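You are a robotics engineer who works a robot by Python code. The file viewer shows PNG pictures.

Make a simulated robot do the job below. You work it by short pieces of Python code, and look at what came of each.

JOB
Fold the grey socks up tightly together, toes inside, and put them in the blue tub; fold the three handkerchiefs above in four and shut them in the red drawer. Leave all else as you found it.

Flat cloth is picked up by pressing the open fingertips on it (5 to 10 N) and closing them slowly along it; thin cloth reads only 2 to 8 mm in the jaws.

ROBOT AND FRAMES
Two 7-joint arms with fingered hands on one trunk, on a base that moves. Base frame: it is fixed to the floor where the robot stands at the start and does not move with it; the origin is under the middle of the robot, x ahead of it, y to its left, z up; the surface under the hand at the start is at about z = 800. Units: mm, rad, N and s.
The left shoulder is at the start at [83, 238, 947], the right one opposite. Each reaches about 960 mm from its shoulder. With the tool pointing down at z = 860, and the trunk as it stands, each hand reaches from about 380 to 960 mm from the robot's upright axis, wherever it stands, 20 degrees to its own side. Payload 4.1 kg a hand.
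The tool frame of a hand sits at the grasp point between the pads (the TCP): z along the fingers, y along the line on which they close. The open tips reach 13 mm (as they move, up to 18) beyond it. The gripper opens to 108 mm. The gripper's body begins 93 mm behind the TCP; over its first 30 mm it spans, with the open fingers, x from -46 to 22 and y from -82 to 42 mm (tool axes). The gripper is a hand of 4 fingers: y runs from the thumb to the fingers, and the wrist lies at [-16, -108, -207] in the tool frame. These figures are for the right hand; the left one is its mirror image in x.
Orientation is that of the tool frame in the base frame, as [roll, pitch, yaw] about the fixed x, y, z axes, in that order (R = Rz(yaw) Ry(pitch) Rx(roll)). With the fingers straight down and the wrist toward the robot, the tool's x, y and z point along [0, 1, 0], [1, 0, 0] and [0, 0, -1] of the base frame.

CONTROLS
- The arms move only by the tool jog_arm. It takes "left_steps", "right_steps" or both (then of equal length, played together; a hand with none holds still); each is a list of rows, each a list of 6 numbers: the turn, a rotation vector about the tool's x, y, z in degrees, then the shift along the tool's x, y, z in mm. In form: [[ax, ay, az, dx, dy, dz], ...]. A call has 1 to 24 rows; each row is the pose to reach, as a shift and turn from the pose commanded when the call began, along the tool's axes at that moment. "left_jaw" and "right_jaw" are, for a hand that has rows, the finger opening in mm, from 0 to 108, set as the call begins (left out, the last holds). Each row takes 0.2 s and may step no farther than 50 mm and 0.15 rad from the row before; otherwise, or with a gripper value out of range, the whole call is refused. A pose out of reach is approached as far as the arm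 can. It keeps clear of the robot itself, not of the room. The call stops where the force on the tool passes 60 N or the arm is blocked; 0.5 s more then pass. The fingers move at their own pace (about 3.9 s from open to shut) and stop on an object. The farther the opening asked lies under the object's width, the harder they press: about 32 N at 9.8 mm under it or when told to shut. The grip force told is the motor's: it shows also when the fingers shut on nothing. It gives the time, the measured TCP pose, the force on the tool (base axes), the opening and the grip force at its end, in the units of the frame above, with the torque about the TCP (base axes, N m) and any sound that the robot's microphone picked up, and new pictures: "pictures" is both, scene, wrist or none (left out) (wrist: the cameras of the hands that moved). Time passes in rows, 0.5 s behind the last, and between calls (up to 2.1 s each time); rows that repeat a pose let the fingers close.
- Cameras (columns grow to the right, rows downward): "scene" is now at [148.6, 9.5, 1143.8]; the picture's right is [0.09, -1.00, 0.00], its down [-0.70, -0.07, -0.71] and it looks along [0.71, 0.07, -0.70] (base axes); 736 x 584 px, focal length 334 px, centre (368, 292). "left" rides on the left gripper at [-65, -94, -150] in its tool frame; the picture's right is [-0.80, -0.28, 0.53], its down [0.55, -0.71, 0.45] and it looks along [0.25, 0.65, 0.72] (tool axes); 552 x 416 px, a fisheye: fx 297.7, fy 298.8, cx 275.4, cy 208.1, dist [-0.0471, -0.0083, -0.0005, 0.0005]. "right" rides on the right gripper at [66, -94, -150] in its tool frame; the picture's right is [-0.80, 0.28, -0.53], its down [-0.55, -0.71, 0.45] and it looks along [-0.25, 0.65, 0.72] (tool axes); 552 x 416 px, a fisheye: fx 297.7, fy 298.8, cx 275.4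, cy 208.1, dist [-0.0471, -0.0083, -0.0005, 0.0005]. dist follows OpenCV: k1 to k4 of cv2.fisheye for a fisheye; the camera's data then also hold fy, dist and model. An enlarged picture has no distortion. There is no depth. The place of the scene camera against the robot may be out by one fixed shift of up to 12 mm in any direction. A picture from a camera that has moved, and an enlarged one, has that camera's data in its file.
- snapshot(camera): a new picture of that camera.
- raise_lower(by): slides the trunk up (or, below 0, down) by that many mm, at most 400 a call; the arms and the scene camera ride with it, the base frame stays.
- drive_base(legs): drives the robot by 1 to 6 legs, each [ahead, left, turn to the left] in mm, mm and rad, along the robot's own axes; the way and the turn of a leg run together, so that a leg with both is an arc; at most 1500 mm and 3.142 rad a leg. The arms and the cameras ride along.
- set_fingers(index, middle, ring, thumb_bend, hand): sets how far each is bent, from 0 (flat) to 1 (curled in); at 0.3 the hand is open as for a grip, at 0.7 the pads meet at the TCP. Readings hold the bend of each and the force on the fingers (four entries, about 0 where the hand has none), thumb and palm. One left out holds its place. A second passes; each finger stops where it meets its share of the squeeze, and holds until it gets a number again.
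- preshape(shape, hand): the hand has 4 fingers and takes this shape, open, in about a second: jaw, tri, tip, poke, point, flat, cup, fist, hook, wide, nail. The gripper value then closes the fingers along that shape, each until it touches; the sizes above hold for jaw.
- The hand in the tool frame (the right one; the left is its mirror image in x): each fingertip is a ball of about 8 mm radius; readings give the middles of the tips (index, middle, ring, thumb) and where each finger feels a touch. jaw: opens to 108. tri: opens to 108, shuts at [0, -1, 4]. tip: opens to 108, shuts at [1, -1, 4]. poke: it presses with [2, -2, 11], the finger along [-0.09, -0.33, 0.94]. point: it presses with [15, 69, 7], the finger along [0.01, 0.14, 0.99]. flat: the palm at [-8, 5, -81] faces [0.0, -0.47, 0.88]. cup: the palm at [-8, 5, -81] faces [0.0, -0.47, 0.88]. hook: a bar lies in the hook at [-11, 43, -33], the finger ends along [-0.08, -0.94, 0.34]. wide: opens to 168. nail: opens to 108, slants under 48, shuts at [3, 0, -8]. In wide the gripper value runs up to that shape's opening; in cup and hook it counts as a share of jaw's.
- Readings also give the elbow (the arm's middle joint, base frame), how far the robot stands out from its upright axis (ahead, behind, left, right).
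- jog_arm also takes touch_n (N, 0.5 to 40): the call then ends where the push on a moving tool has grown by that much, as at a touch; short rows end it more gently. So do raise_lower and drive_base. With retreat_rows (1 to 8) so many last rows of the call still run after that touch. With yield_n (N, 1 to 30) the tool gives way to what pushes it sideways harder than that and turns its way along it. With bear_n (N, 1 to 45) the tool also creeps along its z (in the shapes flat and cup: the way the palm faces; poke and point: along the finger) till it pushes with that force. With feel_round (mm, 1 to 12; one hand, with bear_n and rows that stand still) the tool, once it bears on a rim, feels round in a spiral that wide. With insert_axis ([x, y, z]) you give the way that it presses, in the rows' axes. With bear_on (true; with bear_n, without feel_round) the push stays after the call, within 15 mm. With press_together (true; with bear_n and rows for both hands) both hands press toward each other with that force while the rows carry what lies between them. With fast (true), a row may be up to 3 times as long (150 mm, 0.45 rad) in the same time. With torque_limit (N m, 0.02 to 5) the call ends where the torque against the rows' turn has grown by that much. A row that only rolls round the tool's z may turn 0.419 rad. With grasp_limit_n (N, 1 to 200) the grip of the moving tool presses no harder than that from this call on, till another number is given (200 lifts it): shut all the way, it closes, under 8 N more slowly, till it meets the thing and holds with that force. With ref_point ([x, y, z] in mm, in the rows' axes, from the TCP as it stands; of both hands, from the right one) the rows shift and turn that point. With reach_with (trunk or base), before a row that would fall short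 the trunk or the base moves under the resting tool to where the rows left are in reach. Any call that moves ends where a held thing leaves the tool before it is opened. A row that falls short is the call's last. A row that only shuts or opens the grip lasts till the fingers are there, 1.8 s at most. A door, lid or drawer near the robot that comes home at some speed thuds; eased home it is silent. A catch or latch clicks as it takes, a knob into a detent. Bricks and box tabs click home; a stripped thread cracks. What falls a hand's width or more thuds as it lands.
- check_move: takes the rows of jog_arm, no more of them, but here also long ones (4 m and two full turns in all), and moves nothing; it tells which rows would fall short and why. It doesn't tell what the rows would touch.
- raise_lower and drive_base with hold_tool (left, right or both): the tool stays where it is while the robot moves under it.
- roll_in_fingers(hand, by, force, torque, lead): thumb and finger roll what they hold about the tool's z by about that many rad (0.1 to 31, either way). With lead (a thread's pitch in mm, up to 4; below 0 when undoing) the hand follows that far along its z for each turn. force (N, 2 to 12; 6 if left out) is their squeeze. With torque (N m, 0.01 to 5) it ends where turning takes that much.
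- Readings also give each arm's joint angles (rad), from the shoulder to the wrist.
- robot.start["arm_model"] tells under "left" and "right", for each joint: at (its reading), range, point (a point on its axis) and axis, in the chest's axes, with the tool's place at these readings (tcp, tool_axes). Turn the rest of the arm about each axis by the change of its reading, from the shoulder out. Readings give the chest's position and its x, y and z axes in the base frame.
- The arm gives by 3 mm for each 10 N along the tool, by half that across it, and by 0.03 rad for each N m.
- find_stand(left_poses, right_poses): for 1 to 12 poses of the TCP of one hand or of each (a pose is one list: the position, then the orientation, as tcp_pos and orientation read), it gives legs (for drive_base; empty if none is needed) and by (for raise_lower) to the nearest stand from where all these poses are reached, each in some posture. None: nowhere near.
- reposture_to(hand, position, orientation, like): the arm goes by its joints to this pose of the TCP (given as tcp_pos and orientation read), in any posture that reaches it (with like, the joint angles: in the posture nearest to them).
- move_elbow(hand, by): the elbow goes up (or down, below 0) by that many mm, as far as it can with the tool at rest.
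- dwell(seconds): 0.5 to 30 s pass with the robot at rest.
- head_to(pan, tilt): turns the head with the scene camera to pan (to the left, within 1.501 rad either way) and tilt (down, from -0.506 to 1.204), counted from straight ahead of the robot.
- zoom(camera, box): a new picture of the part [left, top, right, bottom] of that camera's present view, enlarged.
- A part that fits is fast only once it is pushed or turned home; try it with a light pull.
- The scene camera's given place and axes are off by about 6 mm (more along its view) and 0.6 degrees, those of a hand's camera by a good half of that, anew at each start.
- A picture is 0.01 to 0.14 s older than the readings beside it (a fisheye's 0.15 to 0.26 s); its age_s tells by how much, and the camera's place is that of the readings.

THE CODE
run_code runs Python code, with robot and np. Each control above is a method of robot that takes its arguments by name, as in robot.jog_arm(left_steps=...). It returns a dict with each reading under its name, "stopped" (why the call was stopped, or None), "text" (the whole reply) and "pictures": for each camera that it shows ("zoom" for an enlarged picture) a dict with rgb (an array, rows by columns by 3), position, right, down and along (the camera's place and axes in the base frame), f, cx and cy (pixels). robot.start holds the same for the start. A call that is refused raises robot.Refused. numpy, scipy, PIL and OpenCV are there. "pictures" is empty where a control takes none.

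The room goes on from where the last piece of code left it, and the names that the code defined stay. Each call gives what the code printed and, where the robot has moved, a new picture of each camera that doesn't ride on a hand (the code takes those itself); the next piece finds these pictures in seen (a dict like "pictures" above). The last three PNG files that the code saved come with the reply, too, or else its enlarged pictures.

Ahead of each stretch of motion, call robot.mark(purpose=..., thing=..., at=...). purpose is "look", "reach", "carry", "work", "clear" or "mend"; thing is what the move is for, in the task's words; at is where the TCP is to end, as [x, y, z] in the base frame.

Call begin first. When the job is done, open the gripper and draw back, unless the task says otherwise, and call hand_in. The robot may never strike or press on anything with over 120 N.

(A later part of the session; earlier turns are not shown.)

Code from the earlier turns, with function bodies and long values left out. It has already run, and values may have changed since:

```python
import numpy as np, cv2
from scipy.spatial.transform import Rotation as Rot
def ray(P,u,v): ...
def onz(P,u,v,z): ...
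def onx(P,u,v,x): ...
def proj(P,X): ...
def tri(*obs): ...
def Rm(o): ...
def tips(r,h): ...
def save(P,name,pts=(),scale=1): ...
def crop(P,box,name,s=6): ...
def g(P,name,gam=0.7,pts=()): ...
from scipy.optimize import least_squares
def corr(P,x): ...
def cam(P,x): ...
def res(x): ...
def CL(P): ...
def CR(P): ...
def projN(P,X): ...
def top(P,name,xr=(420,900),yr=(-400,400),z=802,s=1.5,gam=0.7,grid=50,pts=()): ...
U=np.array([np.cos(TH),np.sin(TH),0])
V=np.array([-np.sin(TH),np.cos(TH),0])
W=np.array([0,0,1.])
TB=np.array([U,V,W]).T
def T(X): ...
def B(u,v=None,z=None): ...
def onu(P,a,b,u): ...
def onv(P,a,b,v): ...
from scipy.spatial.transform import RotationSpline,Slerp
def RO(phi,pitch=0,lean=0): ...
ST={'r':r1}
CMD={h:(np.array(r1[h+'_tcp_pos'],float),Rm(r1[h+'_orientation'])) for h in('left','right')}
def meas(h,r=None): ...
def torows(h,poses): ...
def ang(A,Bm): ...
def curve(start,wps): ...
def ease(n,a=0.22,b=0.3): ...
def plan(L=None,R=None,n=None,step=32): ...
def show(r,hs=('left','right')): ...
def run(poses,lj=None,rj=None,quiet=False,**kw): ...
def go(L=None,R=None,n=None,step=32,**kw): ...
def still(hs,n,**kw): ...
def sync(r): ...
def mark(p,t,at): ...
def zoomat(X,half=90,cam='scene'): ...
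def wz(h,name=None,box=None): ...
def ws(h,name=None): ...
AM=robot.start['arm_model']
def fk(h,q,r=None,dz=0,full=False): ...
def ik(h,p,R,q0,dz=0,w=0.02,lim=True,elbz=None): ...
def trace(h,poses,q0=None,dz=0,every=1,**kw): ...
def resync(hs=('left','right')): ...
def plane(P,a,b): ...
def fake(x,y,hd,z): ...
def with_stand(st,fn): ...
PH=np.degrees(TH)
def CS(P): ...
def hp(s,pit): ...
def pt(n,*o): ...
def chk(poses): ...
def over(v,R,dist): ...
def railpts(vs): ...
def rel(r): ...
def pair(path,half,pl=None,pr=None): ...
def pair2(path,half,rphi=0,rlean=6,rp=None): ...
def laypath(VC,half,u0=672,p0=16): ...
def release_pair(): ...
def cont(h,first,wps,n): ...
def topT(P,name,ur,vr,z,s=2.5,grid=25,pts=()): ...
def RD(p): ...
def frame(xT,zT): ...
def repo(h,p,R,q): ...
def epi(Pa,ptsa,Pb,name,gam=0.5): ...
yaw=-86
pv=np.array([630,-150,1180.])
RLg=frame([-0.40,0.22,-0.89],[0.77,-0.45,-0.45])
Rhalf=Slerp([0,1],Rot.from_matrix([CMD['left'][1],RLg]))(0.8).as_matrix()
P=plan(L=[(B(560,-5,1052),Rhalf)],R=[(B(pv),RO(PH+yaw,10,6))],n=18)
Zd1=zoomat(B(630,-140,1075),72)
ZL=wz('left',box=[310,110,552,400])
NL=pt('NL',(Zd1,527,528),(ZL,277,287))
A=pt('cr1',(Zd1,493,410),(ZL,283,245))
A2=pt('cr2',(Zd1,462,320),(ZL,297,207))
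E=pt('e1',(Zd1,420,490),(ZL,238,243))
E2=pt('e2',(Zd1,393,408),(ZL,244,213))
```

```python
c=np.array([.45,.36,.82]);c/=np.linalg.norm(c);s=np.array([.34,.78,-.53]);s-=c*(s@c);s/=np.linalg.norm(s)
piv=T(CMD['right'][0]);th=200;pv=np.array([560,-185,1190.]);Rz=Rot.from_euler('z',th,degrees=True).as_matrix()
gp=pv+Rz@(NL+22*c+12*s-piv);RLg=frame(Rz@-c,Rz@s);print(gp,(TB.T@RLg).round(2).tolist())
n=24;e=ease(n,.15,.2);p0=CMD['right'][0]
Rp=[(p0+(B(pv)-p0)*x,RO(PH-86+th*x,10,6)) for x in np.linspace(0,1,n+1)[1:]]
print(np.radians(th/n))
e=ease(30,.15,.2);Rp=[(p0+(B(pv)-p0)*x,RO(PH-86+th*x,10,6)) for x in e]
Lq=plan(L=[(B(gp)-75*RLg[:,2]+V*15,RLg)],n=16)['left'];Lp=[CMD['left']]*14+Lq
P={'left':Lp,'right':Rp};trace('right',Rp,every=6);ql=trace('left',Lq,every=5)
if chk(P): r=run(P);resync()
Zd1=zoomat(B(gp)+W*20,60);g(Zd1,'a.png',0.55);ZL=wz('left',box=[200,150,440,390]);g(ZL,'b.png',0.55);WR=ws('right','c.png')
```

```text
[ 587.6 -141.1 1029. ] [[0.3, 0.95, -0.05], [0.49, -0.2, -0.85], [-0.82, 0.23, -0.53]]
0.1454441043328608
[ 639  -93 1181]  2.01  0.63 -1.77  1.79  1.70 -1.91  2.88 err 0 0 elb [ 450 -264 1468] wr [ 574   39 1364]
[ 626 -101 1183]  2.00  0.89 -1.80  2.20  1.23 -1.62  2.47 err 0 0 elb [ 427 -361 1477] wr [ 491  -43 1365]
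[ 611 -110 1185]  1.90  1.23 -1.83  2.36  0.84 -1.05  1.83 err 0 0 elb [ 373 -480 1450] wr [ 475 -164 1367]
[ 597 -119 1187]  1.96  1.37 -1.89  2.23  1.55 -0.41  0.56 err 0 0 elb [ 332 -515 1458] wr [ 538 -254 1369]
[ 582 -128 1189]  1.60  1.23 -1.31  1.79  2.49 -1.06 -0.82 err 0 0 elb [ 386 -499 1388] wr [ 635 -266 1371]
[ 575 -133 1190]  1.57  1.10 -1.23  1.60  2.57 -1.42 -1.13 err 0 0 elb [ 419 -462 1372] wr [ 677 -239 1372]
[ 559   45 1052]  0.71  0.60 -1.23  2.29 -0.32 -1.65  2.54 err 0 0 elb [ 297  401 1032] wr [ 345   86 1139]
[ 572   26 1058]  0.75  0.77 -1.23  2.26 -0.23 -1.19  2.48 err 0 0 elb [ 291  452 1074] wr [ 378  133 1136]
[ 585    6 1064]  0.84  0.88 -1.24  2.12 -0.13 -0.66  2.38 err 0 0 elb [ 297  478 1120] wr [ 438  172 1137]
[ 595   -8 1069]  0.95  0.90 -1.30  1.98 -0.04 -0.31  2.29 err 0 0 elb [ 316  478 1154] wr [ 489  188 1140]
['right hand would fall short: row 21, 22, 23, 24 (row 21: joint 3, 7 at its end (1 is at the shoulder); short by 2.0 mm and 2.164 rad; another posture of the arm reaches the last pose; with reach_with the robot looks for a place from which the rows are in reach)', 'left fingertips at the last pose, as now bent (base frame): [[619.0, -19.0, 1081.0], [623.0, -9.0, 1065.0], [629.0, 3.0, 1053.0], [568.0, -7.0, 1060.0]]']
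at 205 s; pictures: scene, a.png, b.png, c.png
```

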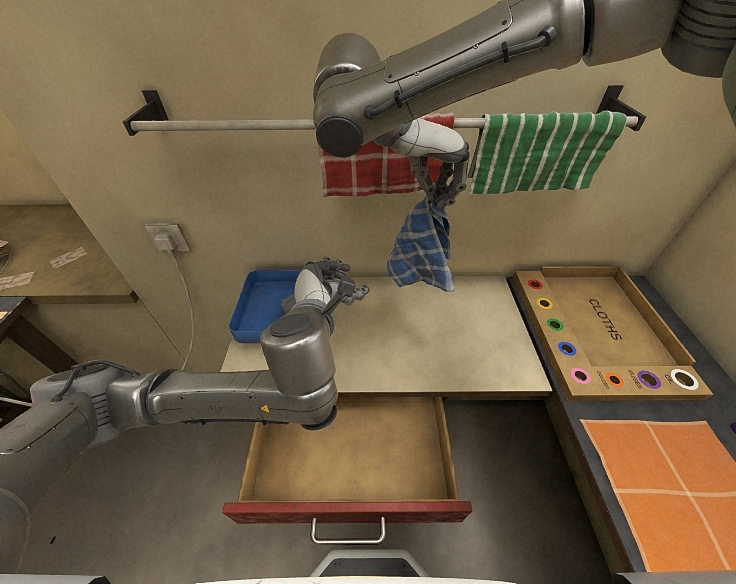

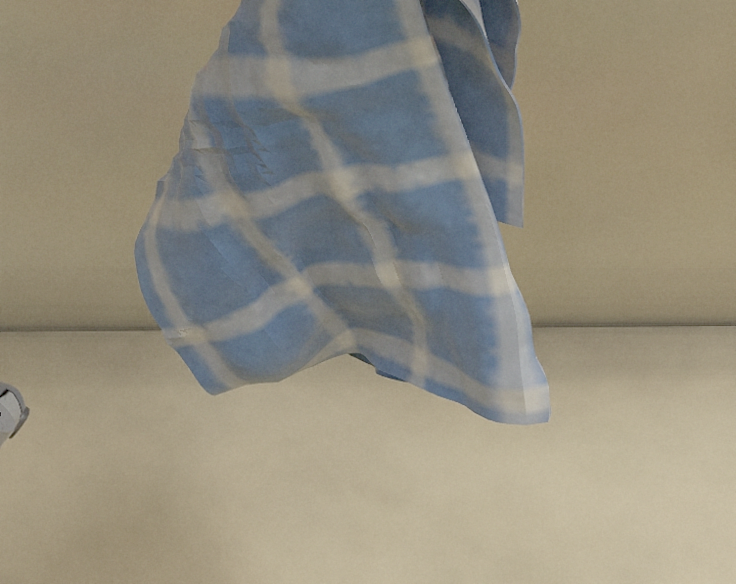

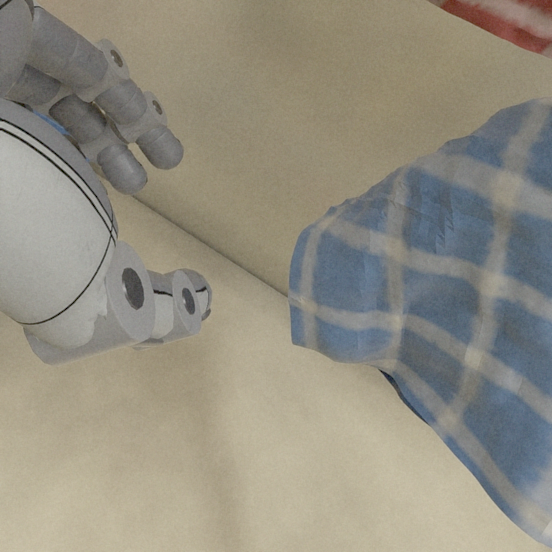

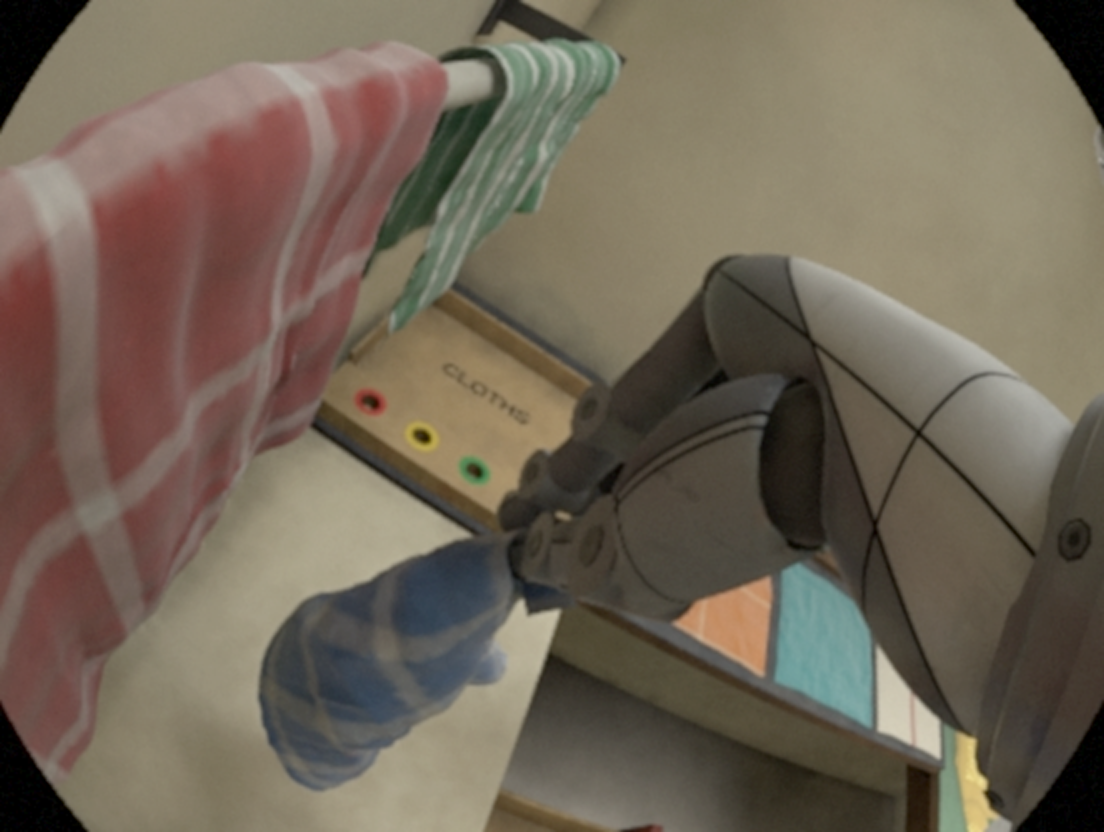

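```python
Pa={'right':Rp[:14]}
if chk(Pa):
    r=run(Pa);resync()
    Pb={'left':plan(L=[(B(gp)-75*RLg[:,2]+V*15,RLg)],n=16)['left'],'right':Rp[14:]}
    if chk(Pb): r=run(Pb);resync()
Zd1=zoomat(B(gp)+W*20,60);g(Zd1,'a.png',0.55);ZL=wz('left',box=[200,150,440,390]);g(ZL,'b.png',0.55);WR=ws('right','c.png')
```

```text
reach ok
t 209.3 stopped: None
right tcp [608.8, -111.6, 1185.0] F [-1.0, -0.2, 1.8] open 0.0 grip 19.8 ff [0.1, 0.1, 0.0, 0.1, 0.0, 0.0] elb [355.1, -491.0, 1460.0] 
   q [1.958, 1.274, -1.92, 2.363, 0.808, -0.89, 1.752]
  * right joints allow a turn about the tool's z of [2.618, -0.698]
reach ok
t 213.1 stopped: None
left tcp [594.4, -8.9, 1069.2] F [-0.8, 0.9, -2.5] open 40.1 grip 0.0 ff [0.0, 0.0, 0.0, 0.1, 0.1, 0.0] elb [313.0, 479.0, 1151.0] 
   q [0.941, 0.902, -1.283, 2.004, -0.024, -0.326, 2.262]
right tcp [574.8, -132.7, 1189.6] F [0.5, -0.9, 1.5] open 0.0 grip 20.2 ff [0.0, 0.1, 0.0, 0.1, 0.0, 0.0] elb [413.0, -462.0, 1391.0] 
   q [1.642, 1.112, -1.332, 1.609, 2.625, -1.382, -1.168]
  * left joints allow a turn about the tool's z of [6.283, -2.967]
  * right joints allow a turn about the tool's z of [4.363, -2.094]
at 213 s; pictures: scene, a.png, b.png, c.png
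```

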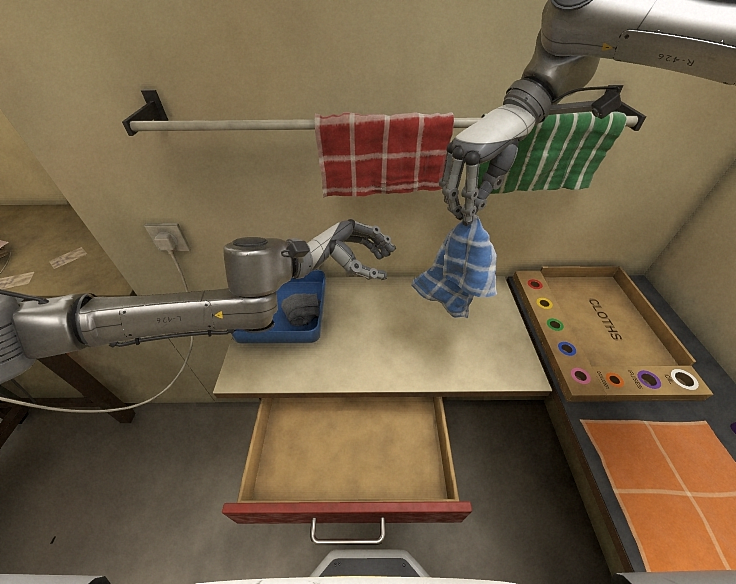

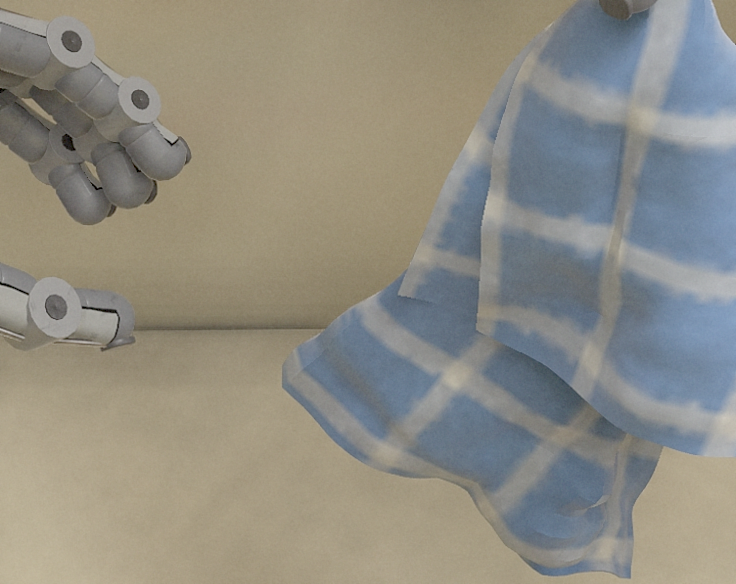

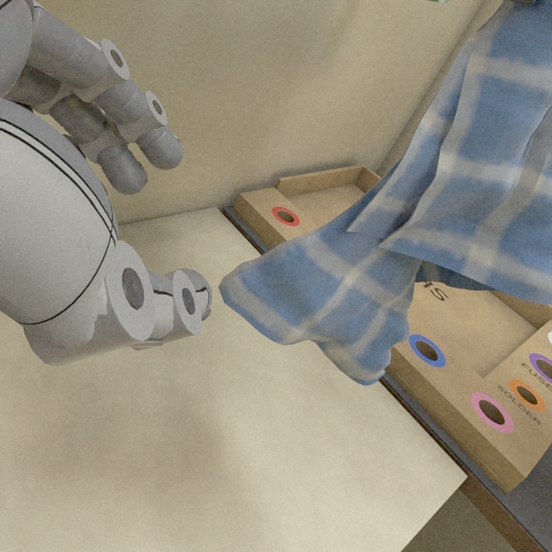

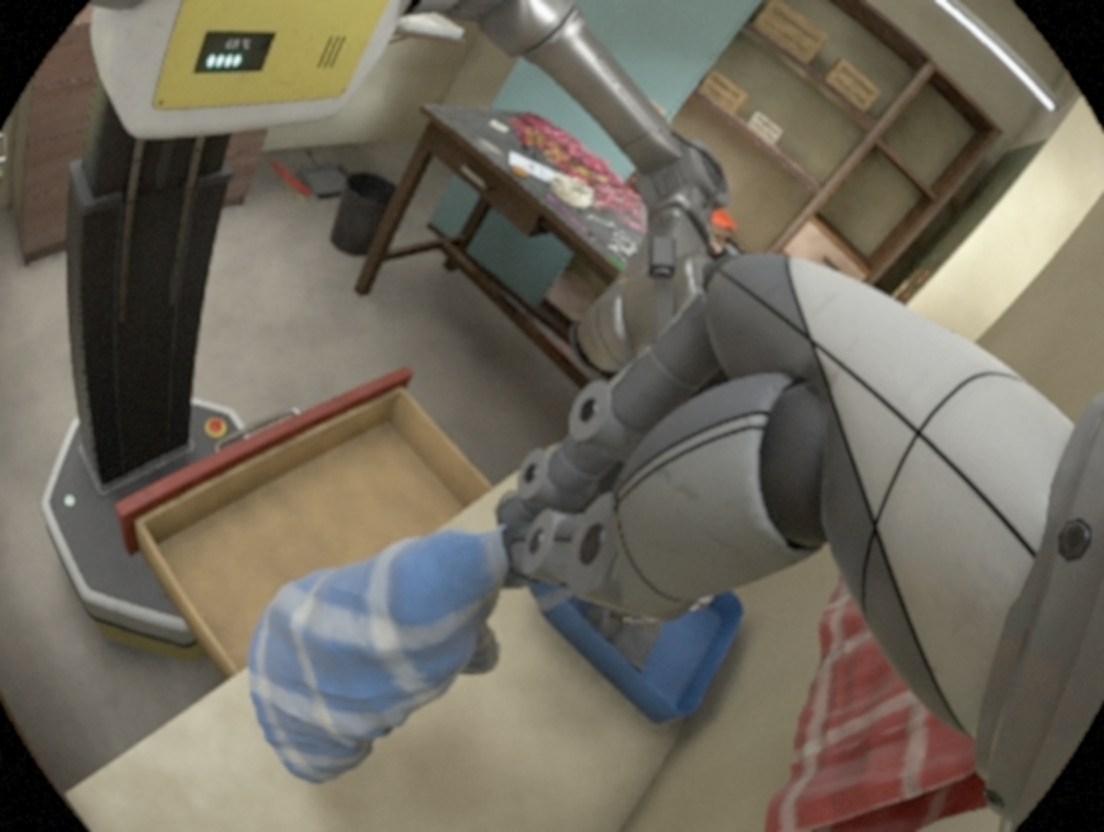

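```python
NL=pt('NL',(Zd1,284,376),(ZL,221,288));A=pt('cr1',(Zd1,366,306),(ZL,306,238));E2=pt('x',(Zd1,455,377),(ZL,350,283));E=pt('e',(Zd1,392,450),(ZL,297,330))
c=(A-NL)/np.linalg.norm(A-NL);s=(E2-A)+(E-NL);s-=c*(s@c);s/=np.linalg.norm(s)
RLg=frame(-c,s);print((TB.T@RLg).round(2).tolist(),np.degrees(ang(RLg,CMD['left'][1])))
gp=NL+21*c+15*s;print(gp)
```

```text
NL [ 588.4 -118.3 1014.9] [1.7, 1.7]
cr1 [ 574.2 -137.6 1056.9] [0.7, 0.7]
x [ 557.8 -163.7 1040.3] [1.2, 1.2]
e [ 560.6 -149.7 1007.5] [0.2, 0.2]
[[0.29, 0.79, -0.53], [0.4, -0.61, -0.69], [-0.87, -0.01, -0.49]] 29.368775348009024
[ 574.3 -137.  1025.7]
at 213 s; pictures: none, as the robot has not moved
```

```python
Rg=Slerp([0,1],Rot.from_matrix([CMD['left'][1],RLg]))(0.75).as_matrix()
pg=B(gp)-4*Rg[:,2]
mark('mend','blue handkerchief: pinch the other end of its fold',pg)
P=plan(L=[(pg-48*Rg[:,2],Rg),(pg,Rg)],n=9)
if chk(P):
    r=run(P,lj=34);resync()
    Zd1=zoomat(B(gp),45);g(Zd1,'a.png',0.55)
    r=still(['left'],7,lj=0,grasp_limit_n=20)
Zd1=zoomat(B(gp),45);g(Zd1,'b.png',0.55);wz('left','c.png');
```

```text
reach ok
t 216.5 stopped: None
left tcp [586.1, -81.3, 1029.1] F [1.7, 0.9, 0.0] open 34.7 grip 0.0 ff [0.0, 0.0, 0.1, 0.0, 0.0, 0.0] elb [386.0, 413.0, 1209.0] 
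   q [1.241, 0.756, -1.618, 1.742, 0.251, 0.08, 2.227]
  * left joints allow a turn about the tool's z of [2.094, -1.047]
t 220.6 stopped: None
left tcp [586.1, -81.3, 1029.2] F [1.8, 0.9, 0.4] open 0.0 grip 20.2 ff [0.1, 0.0, 0.1, 0.0, 0.0, 0.1] elb [386.0, 413.0, 1210.0] 
   q [1.241, 0.756, -1.618, 1.742, 0.251, 0.08, 2.229]
  * left_mean force [1.76, 0.96, 0.27]
  * right_mean force [1.26, -1.73, -0.01]
  * left joints allow a turn about the tool's z of [2.094, -1.047]
at 221 s; pictures: scene, a.png, b.png, c.png
```

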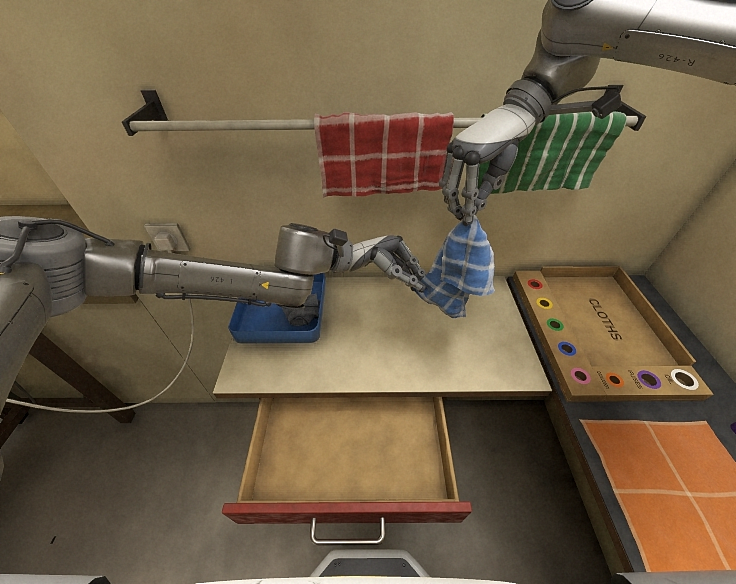

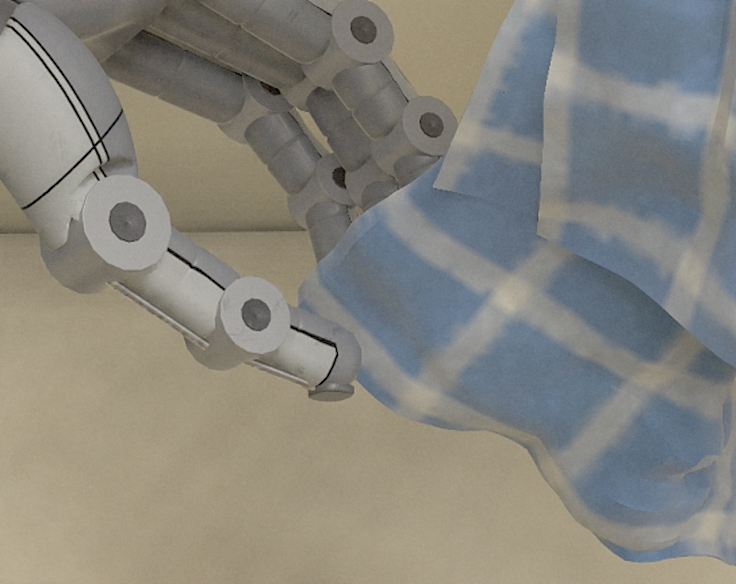

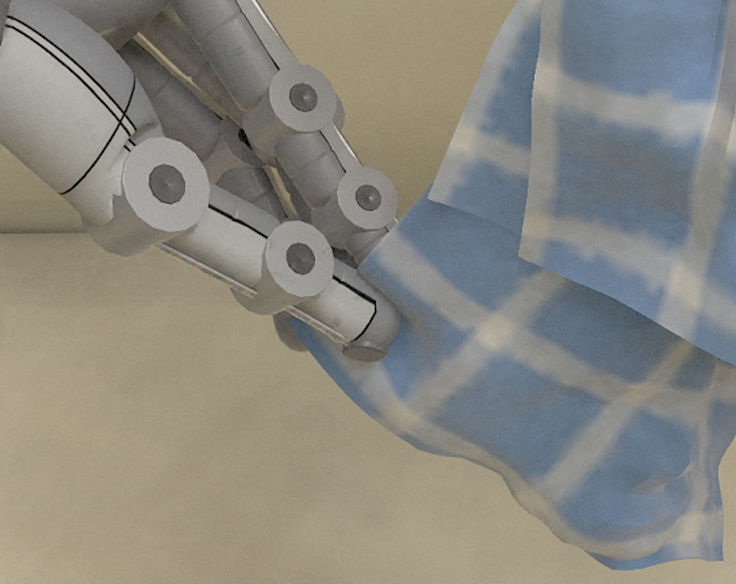

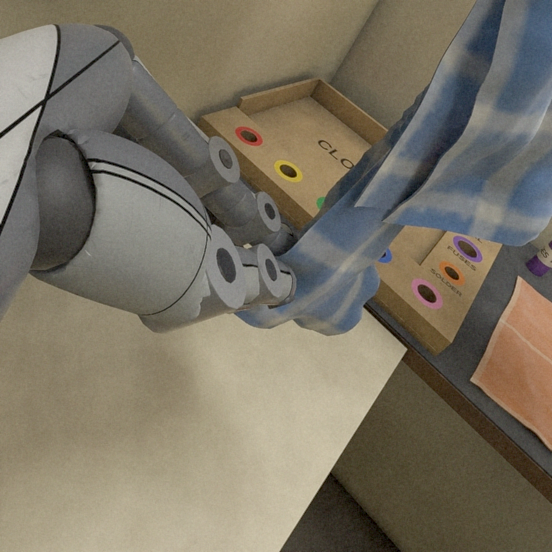

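```python
q0=np.array(ST['r']['right_joint angles']);pL=CMD['left'][0]
def scan(qa,qb,n=11,pl=None):
    pl=pL if pl is None else pl
    for t in np.linspace(0,1,n):
        p,R,pts=fk('right',qa+(qb-qa)*t,full=True);print(T(p).round(),'d %.0f'%np.linalg.norm(p-pl),'z',T(R[:,2]).round(2).tolist(),'y',T(R[:,1]).round(2).tolist(),'wr',T(pts[5]).round())
for tgt,Rt in[(B(570,-250,1130),RO(PH,5,40)),(B(560,-240,1140),RO(PH+20,5,25))]:
    qw,e,a,pts=ik('right',tgt,Rt,[1.2,1.2,-1.1,1.9,-2.0,0.5,-2.0]);print(qw.round(2).tolist(),e,a,T(pts[3]))
    scan(q0,qw)
```

```text
[1.0, 1.55, -1.06, 1.99, -1.51, 0.44, -2.26] 0.00616825223898196 0.0016796842163167222 [ 214.  -624.3 1317.5]
[ 557. -186. 1191.] d 173 z [-0.16, 0.12, -0.98] y [-0.4, 0.9, 0.17] wr [ 648. -301. 1374.]
[ 654. -243. 1159.] d 188 z [0.27, -0.01, -0.96] y [-0.36, 0.93, -0.11] wr [ 651. -335. 1374.]
[ 742. -303. 1174.] d 279 z [0.66, -0.14, -0.74] y [-0.26, 0.88, -0.4] wr [ 645. -362. 1379.]
[ 804. -349. 1230.] d 373 z [0.91, -0.19, -0.36] y [-0.1, 0.75, -0.65] wr [ 632. -380. 1386.]
[ 828. -365. 1305.] d 441 z [0.99, -0.1, 0.07] y [0.11, 0.55, -0.83] wr [ 611. -390. 1390.]
[ 814. -346. 1374.] d 470 z [0.9, 0.14, 0.41] y [0.35, 0.31, -0.88] wr [ 585. -393. 1389.]
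[ 769. -299. 1409.] d 458 z [0.69, 0.48, 0.54] y [0.59, 0.07, -0.81] wr [ 556. -391. 1380.]
[ 708. -243. 1394.] d 405 z [0.43, 0.79, 0.42] y [0.78, -0.1, -0.61] wr [ 526. -387. 1362.]
[ 646. -204. 1330.] d 318 z [0.21, 0.97, 0.08] y [0.92, -0.17, -0.35] wr [ 497. -384. 1336.]
[ 598. -203. 1232.] d 217 z [0.08, 0.93, -0.36] y [0.99, -0.13, -0.1] wr [ 471. -386. 1303.]
[ 570. -250. 1130.] d 155 z [0.07, 0.64, -0.76] y [1.0, -0.0, 0.09] wr [ 449. -395. 1268.]
[1.02, 1.46, -0.94, 1.91, -1.35, 0.73, -2.74] 0.00639753581205953 0.0017638430953946466 [ 244.5 -613.3 1301.9]
[ 557. -186. 1191.] d 173 z [-0.16, 0.12, -0.98] y [-0.4, 0.9, 0.17] wr [ 648. -301. 1374.]
[ 661. -229. 1167.] d 189 z [0.31, 0.04, -0.95] y [-0.38, 0.92, -0.09] wr [ 652. -330. 1378.]
[ 756. -277. 1192.] d 282 z [0.72, -0.05, -0.69] y [-0.3, 0.87, -0.38] wr [ 649. -354. 1386.]
[ 819. -312. 1259.] d 380 z [0.96, -0.06, -0.26] y [-0.13, 0.75, -0.65] wr [ 638. -371. 1395.]
[ 838. -319. 1344.] d 451 z [0.98, 0.07, 0.19] y [0.12, 0.55, -0.83] wr [ 620. -381. 1403.]
[ 813. -295. 1417.] d 483 z [0.79, 0.34, 0.51] y [0.41, 0.32, -0.85] wr [ 597. -385. 1406.]
[ 755. -246. 1450.] d 472 z [0.49, 0.66, 0.57] y [0.69, 0.11, -0.72] wr [ 571. -383. 1402.]
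[ 683. -195. 1426.] d 417 z [0.18, 0.92, 0.35] y [0.89, 0.0, -0.46] wr [ 544. -379. 1390.]
[ 619. -165. 1351.] d 327 z [-0.04, 1.0, -0.08] y [0.98, 0.03, -0.17] wr [ 518. -375. 1370.]
[ 576. -177. 1244.] d 221 z [-0.12, 0.82, -0.55] y [0.99, 0.16, 0.03] wr [ 496. -374. 1342.]
[ 560. -240. 1140.] d 155 z [-0.07, 0.42, -0.9] y [0.94, 0.34, 0.09] wr [ 479. -378. 1311.]
at 221 s; pictures: none, as the robot has not moved
```

```python
from PIL import Image
import inspect
P0=robot.snapshot(camera='scene')
Image.fromarray(P0['pictures']['scene']['rgb']).resize((1472,1168),Image.LANCZOS).save('s0.png')
for h in ['left','right']:
    p=robot.snapshot(camera=h)
    Image.fromarray(p['pictures'][h]['rgb']).resize((1104,832),Image.LANCZOS).save(f'w_{h}.png')
```

```text
at 221 s; pictures: s0.png, w_left.png, w_right.png
```

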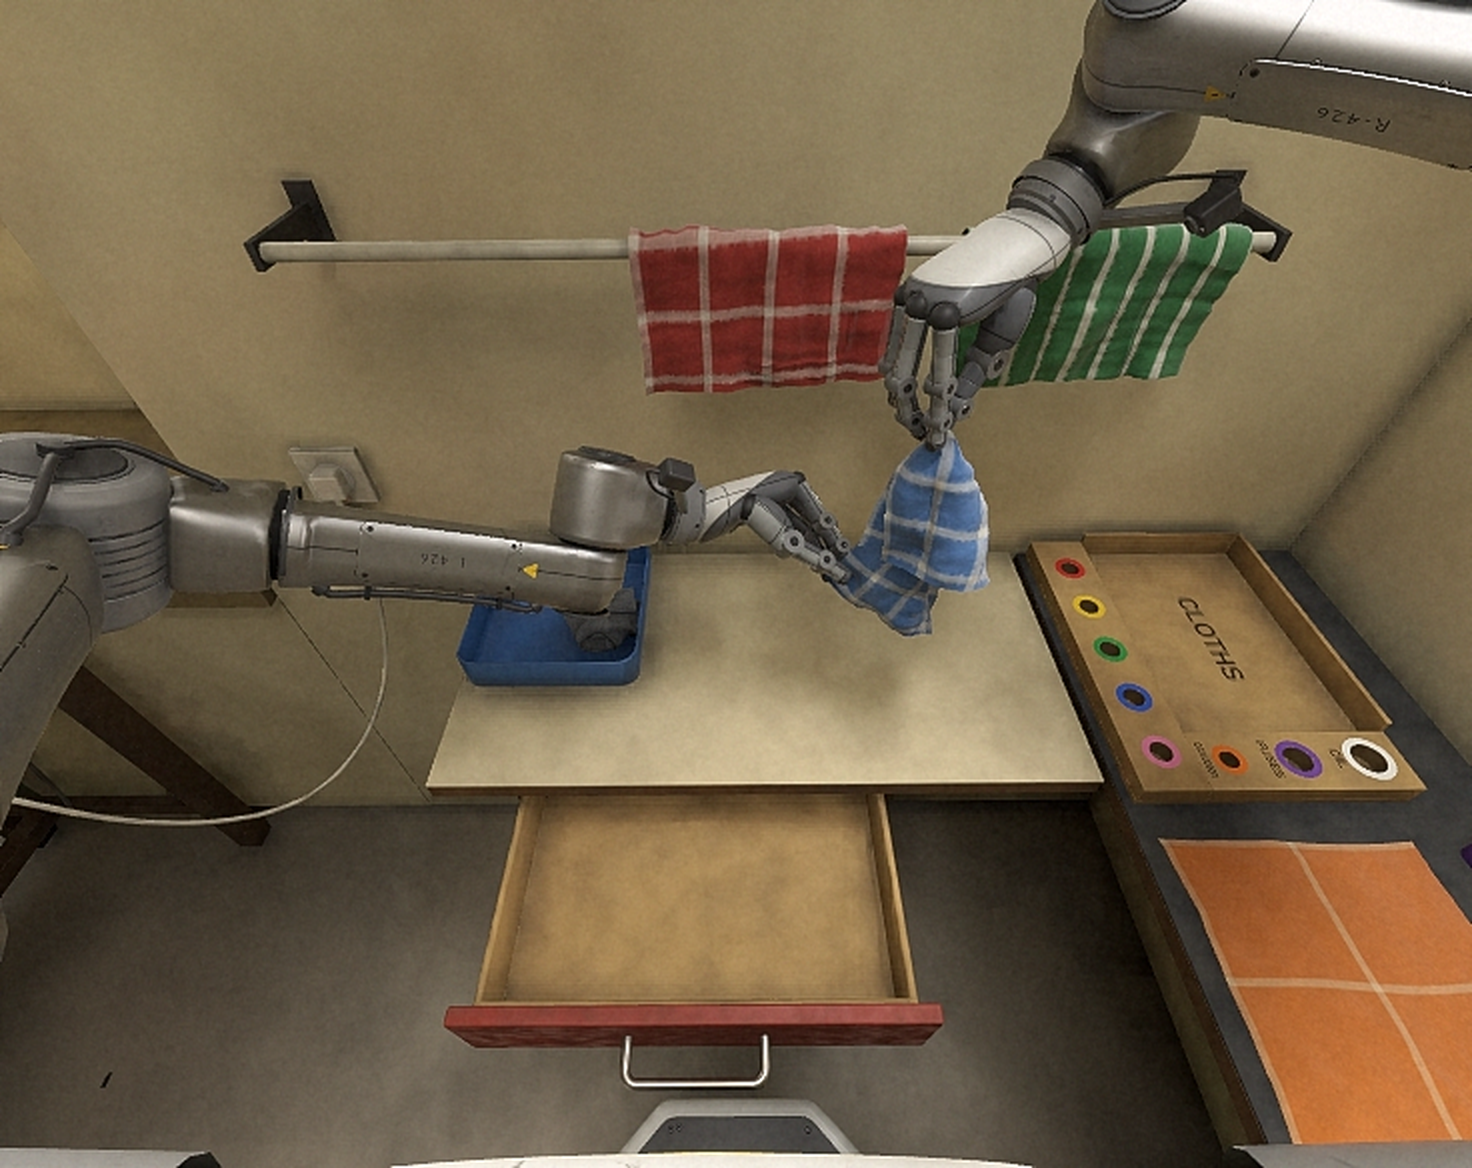

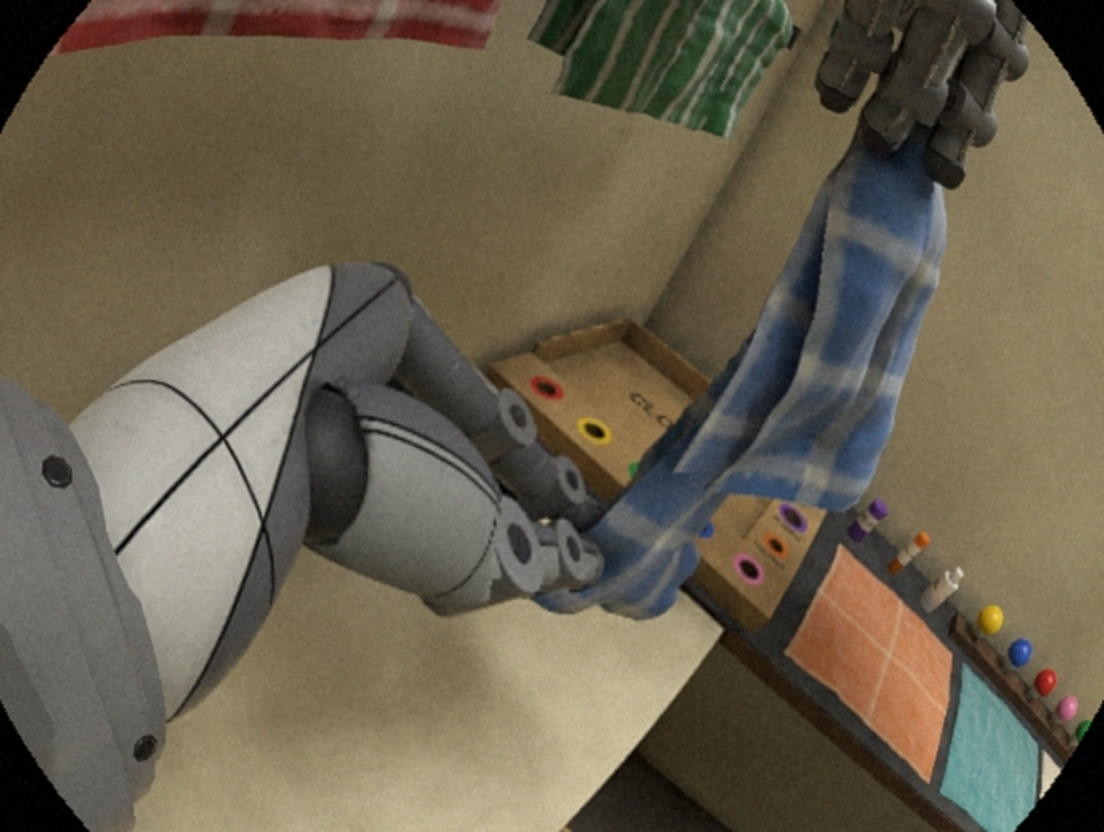

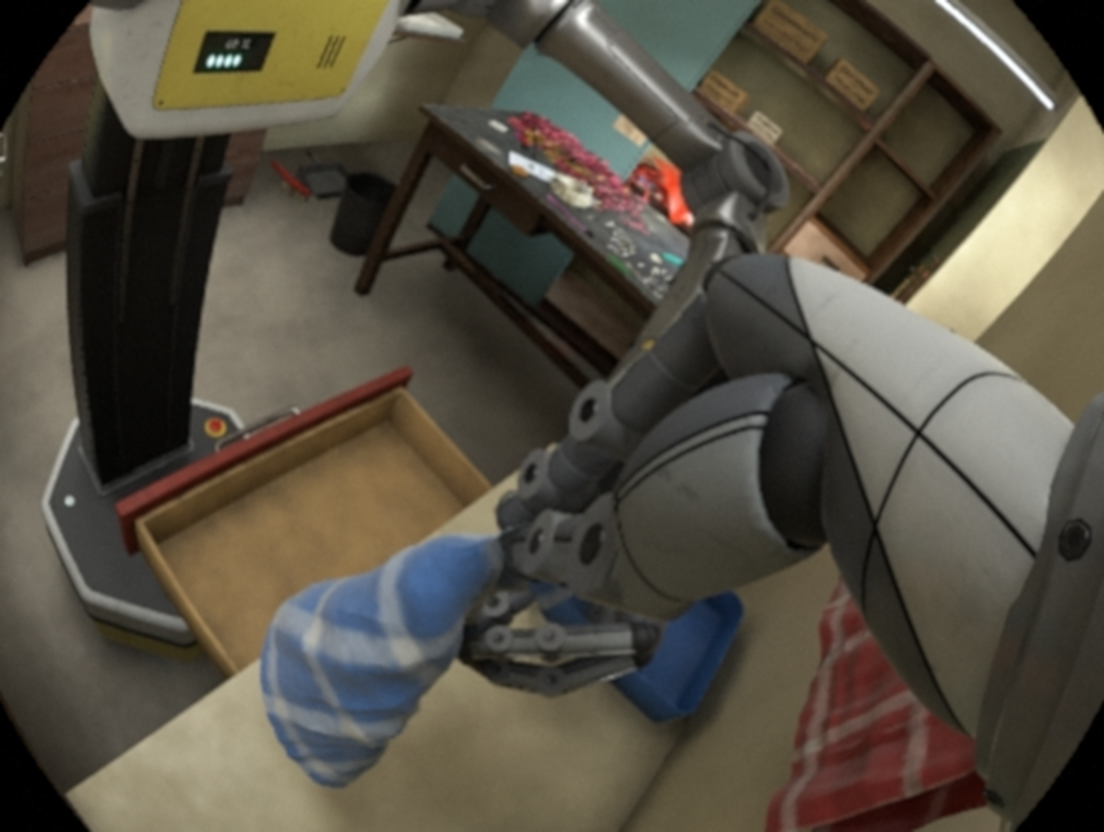

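```python
am=robot.start['arm_model']['right']
print(am)
Pz=zoomat(B(565,-175,1100),75); g(Pz,'z0.png')
Pl=wz('left','z1.png',[290,20,530,280])
Pr=wz('right','z2.png',[110,220,350,401])
print({k:v for k,v in ST['r'].items() if k not in('pictures','text')})
```

```text
{'at': [1.27845, 1.03149, -0.74752, 1.79123, -2.02772, 1.59383, -2.2314], 'range': [[-1.15192, 2.96706], [-0.40143, 2.56563], [-2.56563, 2.56563], [0.03491, 2.51327], [-2.86234, 2.86234], [-2.00713, 2.00713], [-3.00197, 3.00197]], 'point': [[66.3, -166.3, 0.5], [87.1, -235.3, 15.3], [168.9, -315.9, 14.7], [380.3, -483.4, 25.9], [456.6, -417.1, 69.8], [521.9, -199.8, 126.3], [555.3, -199.8, 82.6]], 'axis': [[-0.0011, -0.9555, 0.2949], [-0.2846, -0.2824, -0.9161], [0.7126, -0.7016, -0.0051], [-0.2768, -0.2878, 0.9168], [0.4733, 0.7895, 0.3907], [-0.6284, 0.6134, -0.4783], [0.6062, 0.001, -0.7953]], 'slides': [False, False, False, False, False, False, False], 'tcp': [631.3, -183.4, -80.0], 'tool_axes': [[-0.0008, 1.0, 0.0006], [1.0, 0.0008, 0.0055], [0.0055, 0.0006, -1.0]]}
{'stopped': None, 'clock': 220.6, 'left_tcp_pos': [586.1, -81.3, 1029.2], 'left_orientation': [3.046, 1.033, 1.046], 'left_wrist_force': [1.8, 0.9, 0.4], 'left_mean force': [1.76, 0.96, 0.27], 'left_wrist_torque': [-0.08, 0.02, -0.5], 'left_opening': 0.0, 'left_grasp_force': 20.2, 'left_shape': 'jaw', 'left_bend': [0.7, 0.71, 0.72, 0.7], 'left_finger forces': [0.1, 0.0, 0.1, 0.0, 0.0, 0.1], 'left_fingertips': [[-7.9, 1.7, 4.1], [11.0, 1.4, 5.4], [26.7, 1.0, 0.1], [-1.1, -10.3, 4.4]], 'left_joint angles': [1.241, 0.756, -1.618, 1.742, 0.251, 0.08, 2.229], 'left_elbow': [386.0, 413.0, 1210.0], 'right_tcp_pos': [575.0, -133.0, 1189.3], 'right_orientation': [2.966, -0.1, -2.616], 'right_wrist_force': [1.4, -1.6, 0.0], 'right_mean force': [1.26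, -1.73, -0.01], 'right_wrist_torque': [0.17, 0.26, -0.04], 'right_opening': 0.0, 'right_grasp_force': 20.1, 'right_shape': 'jaw', 'right_bend': [0.68, 0.71, 0.72, 0.7], 'right_finger forces': [0.1, 0.0, 0.0, 0.0, 0.0, 0.0], 'right_fingertips': [[10.3, 3.6, 4.5], [-11.0, 2.1, 5.3], [-27.3, 0.2, 0.1], [1.7, -4.9, 3.3]], 'right_joint angles': [1.642, 1.114, -1.332, 1.611, 2.625, -1.381, -1.166], 'right_elbow': [412.0, -462.0, 1391.0], "left joints allow a turn about the tool's z of": [2.094, -1.047], 'trunk travel left (down, up)': [-773.0, 167.0], 'robot x, y, heading': [-5.2, -31.1, 0.092], 'stands out': [720.0, 290.0, 480.0, 550.0], 'chest position': [1.7, -28.3, 1265.8], 'chest axes': [[0.9959, 0.0906, -0.0048], [-0.0906, 0.9959, 0.0005], [0.0048, -0.0001, 1.0]], 'head pan, tilt': [-0.002, 0.798]}
at 221 s; pictures: z0.png, z1.png, z2.png
```

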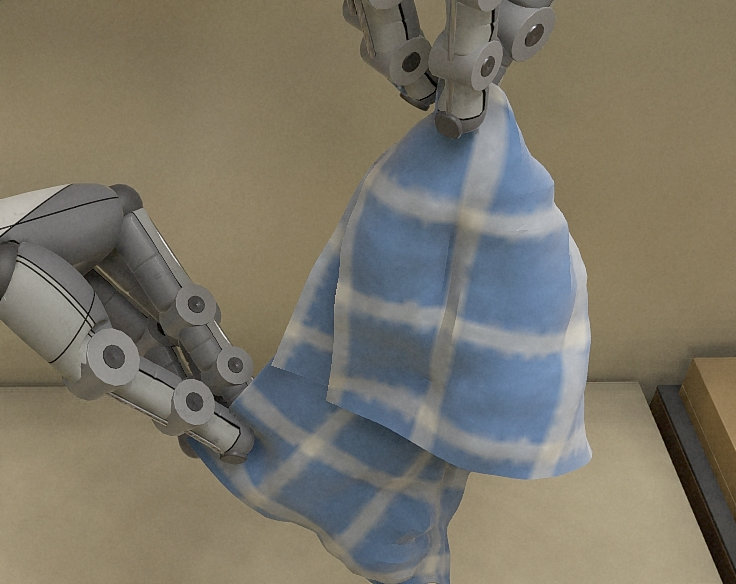

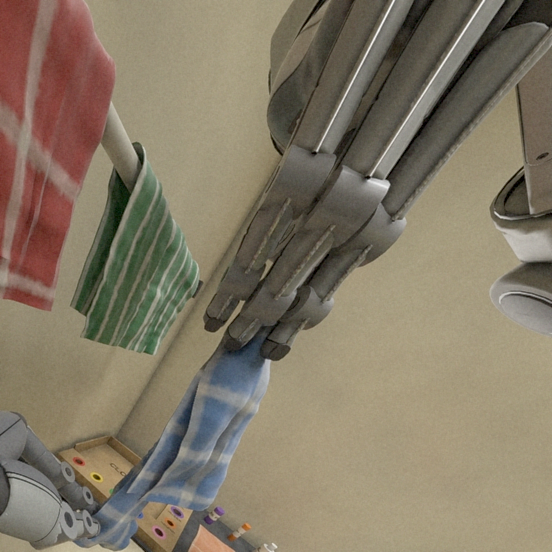

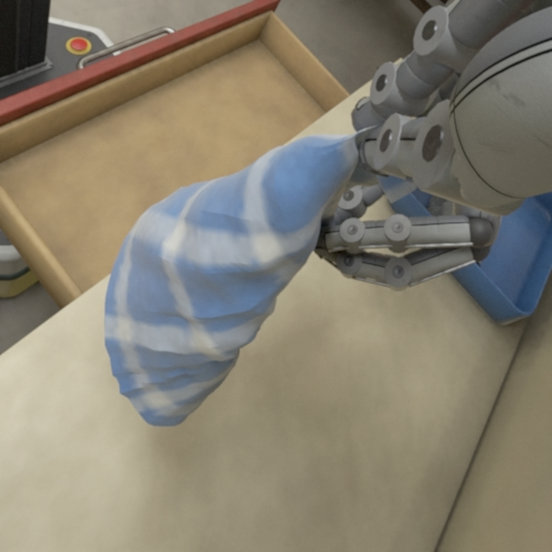

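```python
qR=np.array(ST['r']['right_joint angles']);qL=np.array(ST['r']['left_joint angles'])
print(AM['left']['range'],AM['left']['at'])
def axes_at(h,q):
    # world direction of joint 5 (forearm) and 7 (flange)
    P,R,pts=fk(h,q,full=True)
    q2=np.array(q,float);q2[4]+=.01;R2=fk(h,q2)[1];a5=Rot.from_matrix(R2@R.T).as_rotvec()*100
    q2=np.array(q,float);q2[6]+=.01;R2=fk(h,q2)[1];a7=Rot.from_matrix(R2@R.T).as_rotvec()*100
    return a5,a7
def Td(d): return np.array([d@U,d@V,d[2]])
print('now',[Td(a).round(2) for a in axes_at('right',qR)],T(fk('right',qR)[0]),[T(p) for p in fk('right',qR,full=True)[2]])
def ik4(h,p,q0,w567,elbz=None):
    rg=np.array(AM[h]['range']);q0=np.array(q0,float)
    def f(x):
        q=np.r_[x,w567];P,Rt,pts=fk(h,q,full=True)
        e=np.r_[(P-p)/10,(x-q0[:4])*0.3]
        return e if elbz is None else np.r_[e,(pts[3][2]-elbz)/100]
    s=least_squares(f,q0[:4],bounds=(rg[:4,0]+.05,rg[:4,1]-.05));return np.r_[s.x,w567]
for tgt in [(540,-160,1100),(520,-120,1060),(560,-200,1080)]:
  for w in [(2.6,-.25,-1.6),(2.0,-.25,-1.8)]:
    q=ik4('right',B(*tgt),qR,w);P,R,pts=fk('right',q,full=True)
    print(tgt,q.round(2),T(P),'a5',Td(axes_at('right',q)[0]).round(2),'z',Td(R[:,2]).round(2),'elb',T(pts[3]),'wr',T(pts[5]))
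print('final R');
for tgt,pit in [((600,-192,1060),16),((688,-192,962),16)]:
    q,e,a,pts=ik('right',B(*tgt),RO(PH,pit,6),[1.0,1.3,-1.0,1.8,-1.8,1.2,-2.2]);print(q.round(2),e,a,T(pts[3]))
print('left')
PLp=plan(L=[(B(600,0,1040),RO(PH,16,-6))],n=8)
trace('left',PLp['left'])
```

```text
[[-1.15192, 2.96706], [-0.40143, 2.56563], [-2.56563, 2.56563], [0.03491, 2.51327], [-2.86234, 2.86234], [-2.00713, 2.00713], [-3.00197, 3.00197]] [0.62518, 1.2802, -0.1124, 2.23926, 1.19764, -1.66853, 0.83566]
now [array([0.7, 0.8, 0.1]), array([-0.4,  0.6, -0.7])] [ 557.1 -186.1 1191.5] [array([  65.3, -194.7, 1265.9]), array([  87. , -261.4, 1288. ]), array([ 165.6, -339.6, 1317.9]), array([ 370.9, -499.4, 1390. ]), array([ 463. , -440.9, 1405.3]), array([ 647.9, -301.1, 1374. ]), array([ 627.6, -266.1, 1336.7])]
(540, -160, 1100) [ 1.5  1.4 -1.5  2.2  2.6 -0.2 -1.6] [ 540. -160. 1100.] a5 [ 0.5  0.8 -0.3] z [ 0.5  0.4 -0.8] elb [ 280.5 -583.9 1367.3] wr [ 483.  -346.3 1229.7]
(540, -160, 1100) [ 1.5  1.4 -1.6  2.4  2.  -0.2 -1.8] [ 540. -160. 1100.] a5 [ 0.3  0.9 -0.3] z [ 0.7  0.5 -0.5] elb [ 272.9 -589.4 1363.3] wr [ 464.5 -333.  1238.4]
(520, -120, 1060) [ 1.5  1.3 -1.6  2.2  2.6 -0.2 -1.6] [ 520. -120. 1060.] a5 [ 0.3  0.9 -0.3] z [ 0.3  0.5 -0.8] elb [ 319.4 -561.7 1348.3] wr [ 489.5 -309.4 1194.2]
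(520, -120, 1060) [ 1.4  1.3 -1.6  2.4  2.  -0.2 -1.8] [ 520. -120. 1060.] a5 [ 0.2  0.9 -0.3] z [ 0.6  0.5 -0.6] elb [ 311.9 -568.2 1344.2] wr [ 470.7 -297.8 1204. ]
(560, -200, 1080) [ 1.4  1.5 -1.6  2.2  2.6 -0.2 -1.6] [ 560. -200. 1080.] a5 [ 0.5  0.8 -0.3] z [ 0.5  0.4 -0.8] elb [ 268.8 -591.7 1363.3] wr [ 489.1 -377.5 1215.1]
(560, -200, 1080) [ 1.4  1.5 -1.6  2.3  2.  -0.2 -1.8] [ 560. -200. 1080.] a5 [ 0.4  0.8 -0.3] z [ 0.7  0.4 -0.6] elb [ 261.1 -596.6 1359.9] wr [ 472.4 -362.2 1224.2]
final R
[ 1.   1.1 -0.9  2.2 -2.5  1.3 -1.8] 0.003218598286055936 0.001043440321420265 [ 339.5 -548.6 1230.9]
[ 0.9  0.9 -1.   1.8 -2.6  1.1 -1.9] 0.0027812485800484234 0.0010402154725025208 [ 356.7 -514.7 1171. ]
left
[ 587  -71 1029]  1.27  0.79 -1.65  1.79  0.24 -0.01  2.24 err 0 0 elb [ 387  418 1224] wr [ 553  138 1129]
[ 588  -51 1030]  1.34  0.84 -1.70  1.90  0.22 -0.21  2.26 err 0 0 elb [ 384  428 1253] wr [ 530  139 1154]
[ 590  -31 1032]  1.42  0.87 -1.76  2.00  0.22 -0.41  2.27 err 0 0 elb [ 383  431 1284] wr [ 507  135 1175]
[ 592  -11 1034]  1.50  0.88 -1.82  2.09  0.25 -0.63  2.27 err 0 0 elb [ 385  428 1311] wr [ 485  126 1191]
[ 594   10 1036]  1.57  0.87 -1.88  2.16  0.29 -0.84  2.27 err 0 0 elb [ 389  418 1332] wr [ 466  113 1202]
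[ 595   30 1038]  1.63  0.84 -1.93  2.21  0.33 -1.05  2.27 err 0 0 elb [ 396  402 1349] wr [ 449   98 1208]
[ 597   47 1039]  1.68  0.80 -1.96  2.23  0.37 -1.22  2.28 err 0 0 elb [ 403  386 1360] wr [ 438   84 1208]
[ 598   55 1040]  1.69  0.78 -1.98  2.24  0.39 -1.29  2.28 err 0 0 elb [ 406  378 1364] wr [ 434   78 1206]
at 221 s; pictures: none, as the robot has not moved
```

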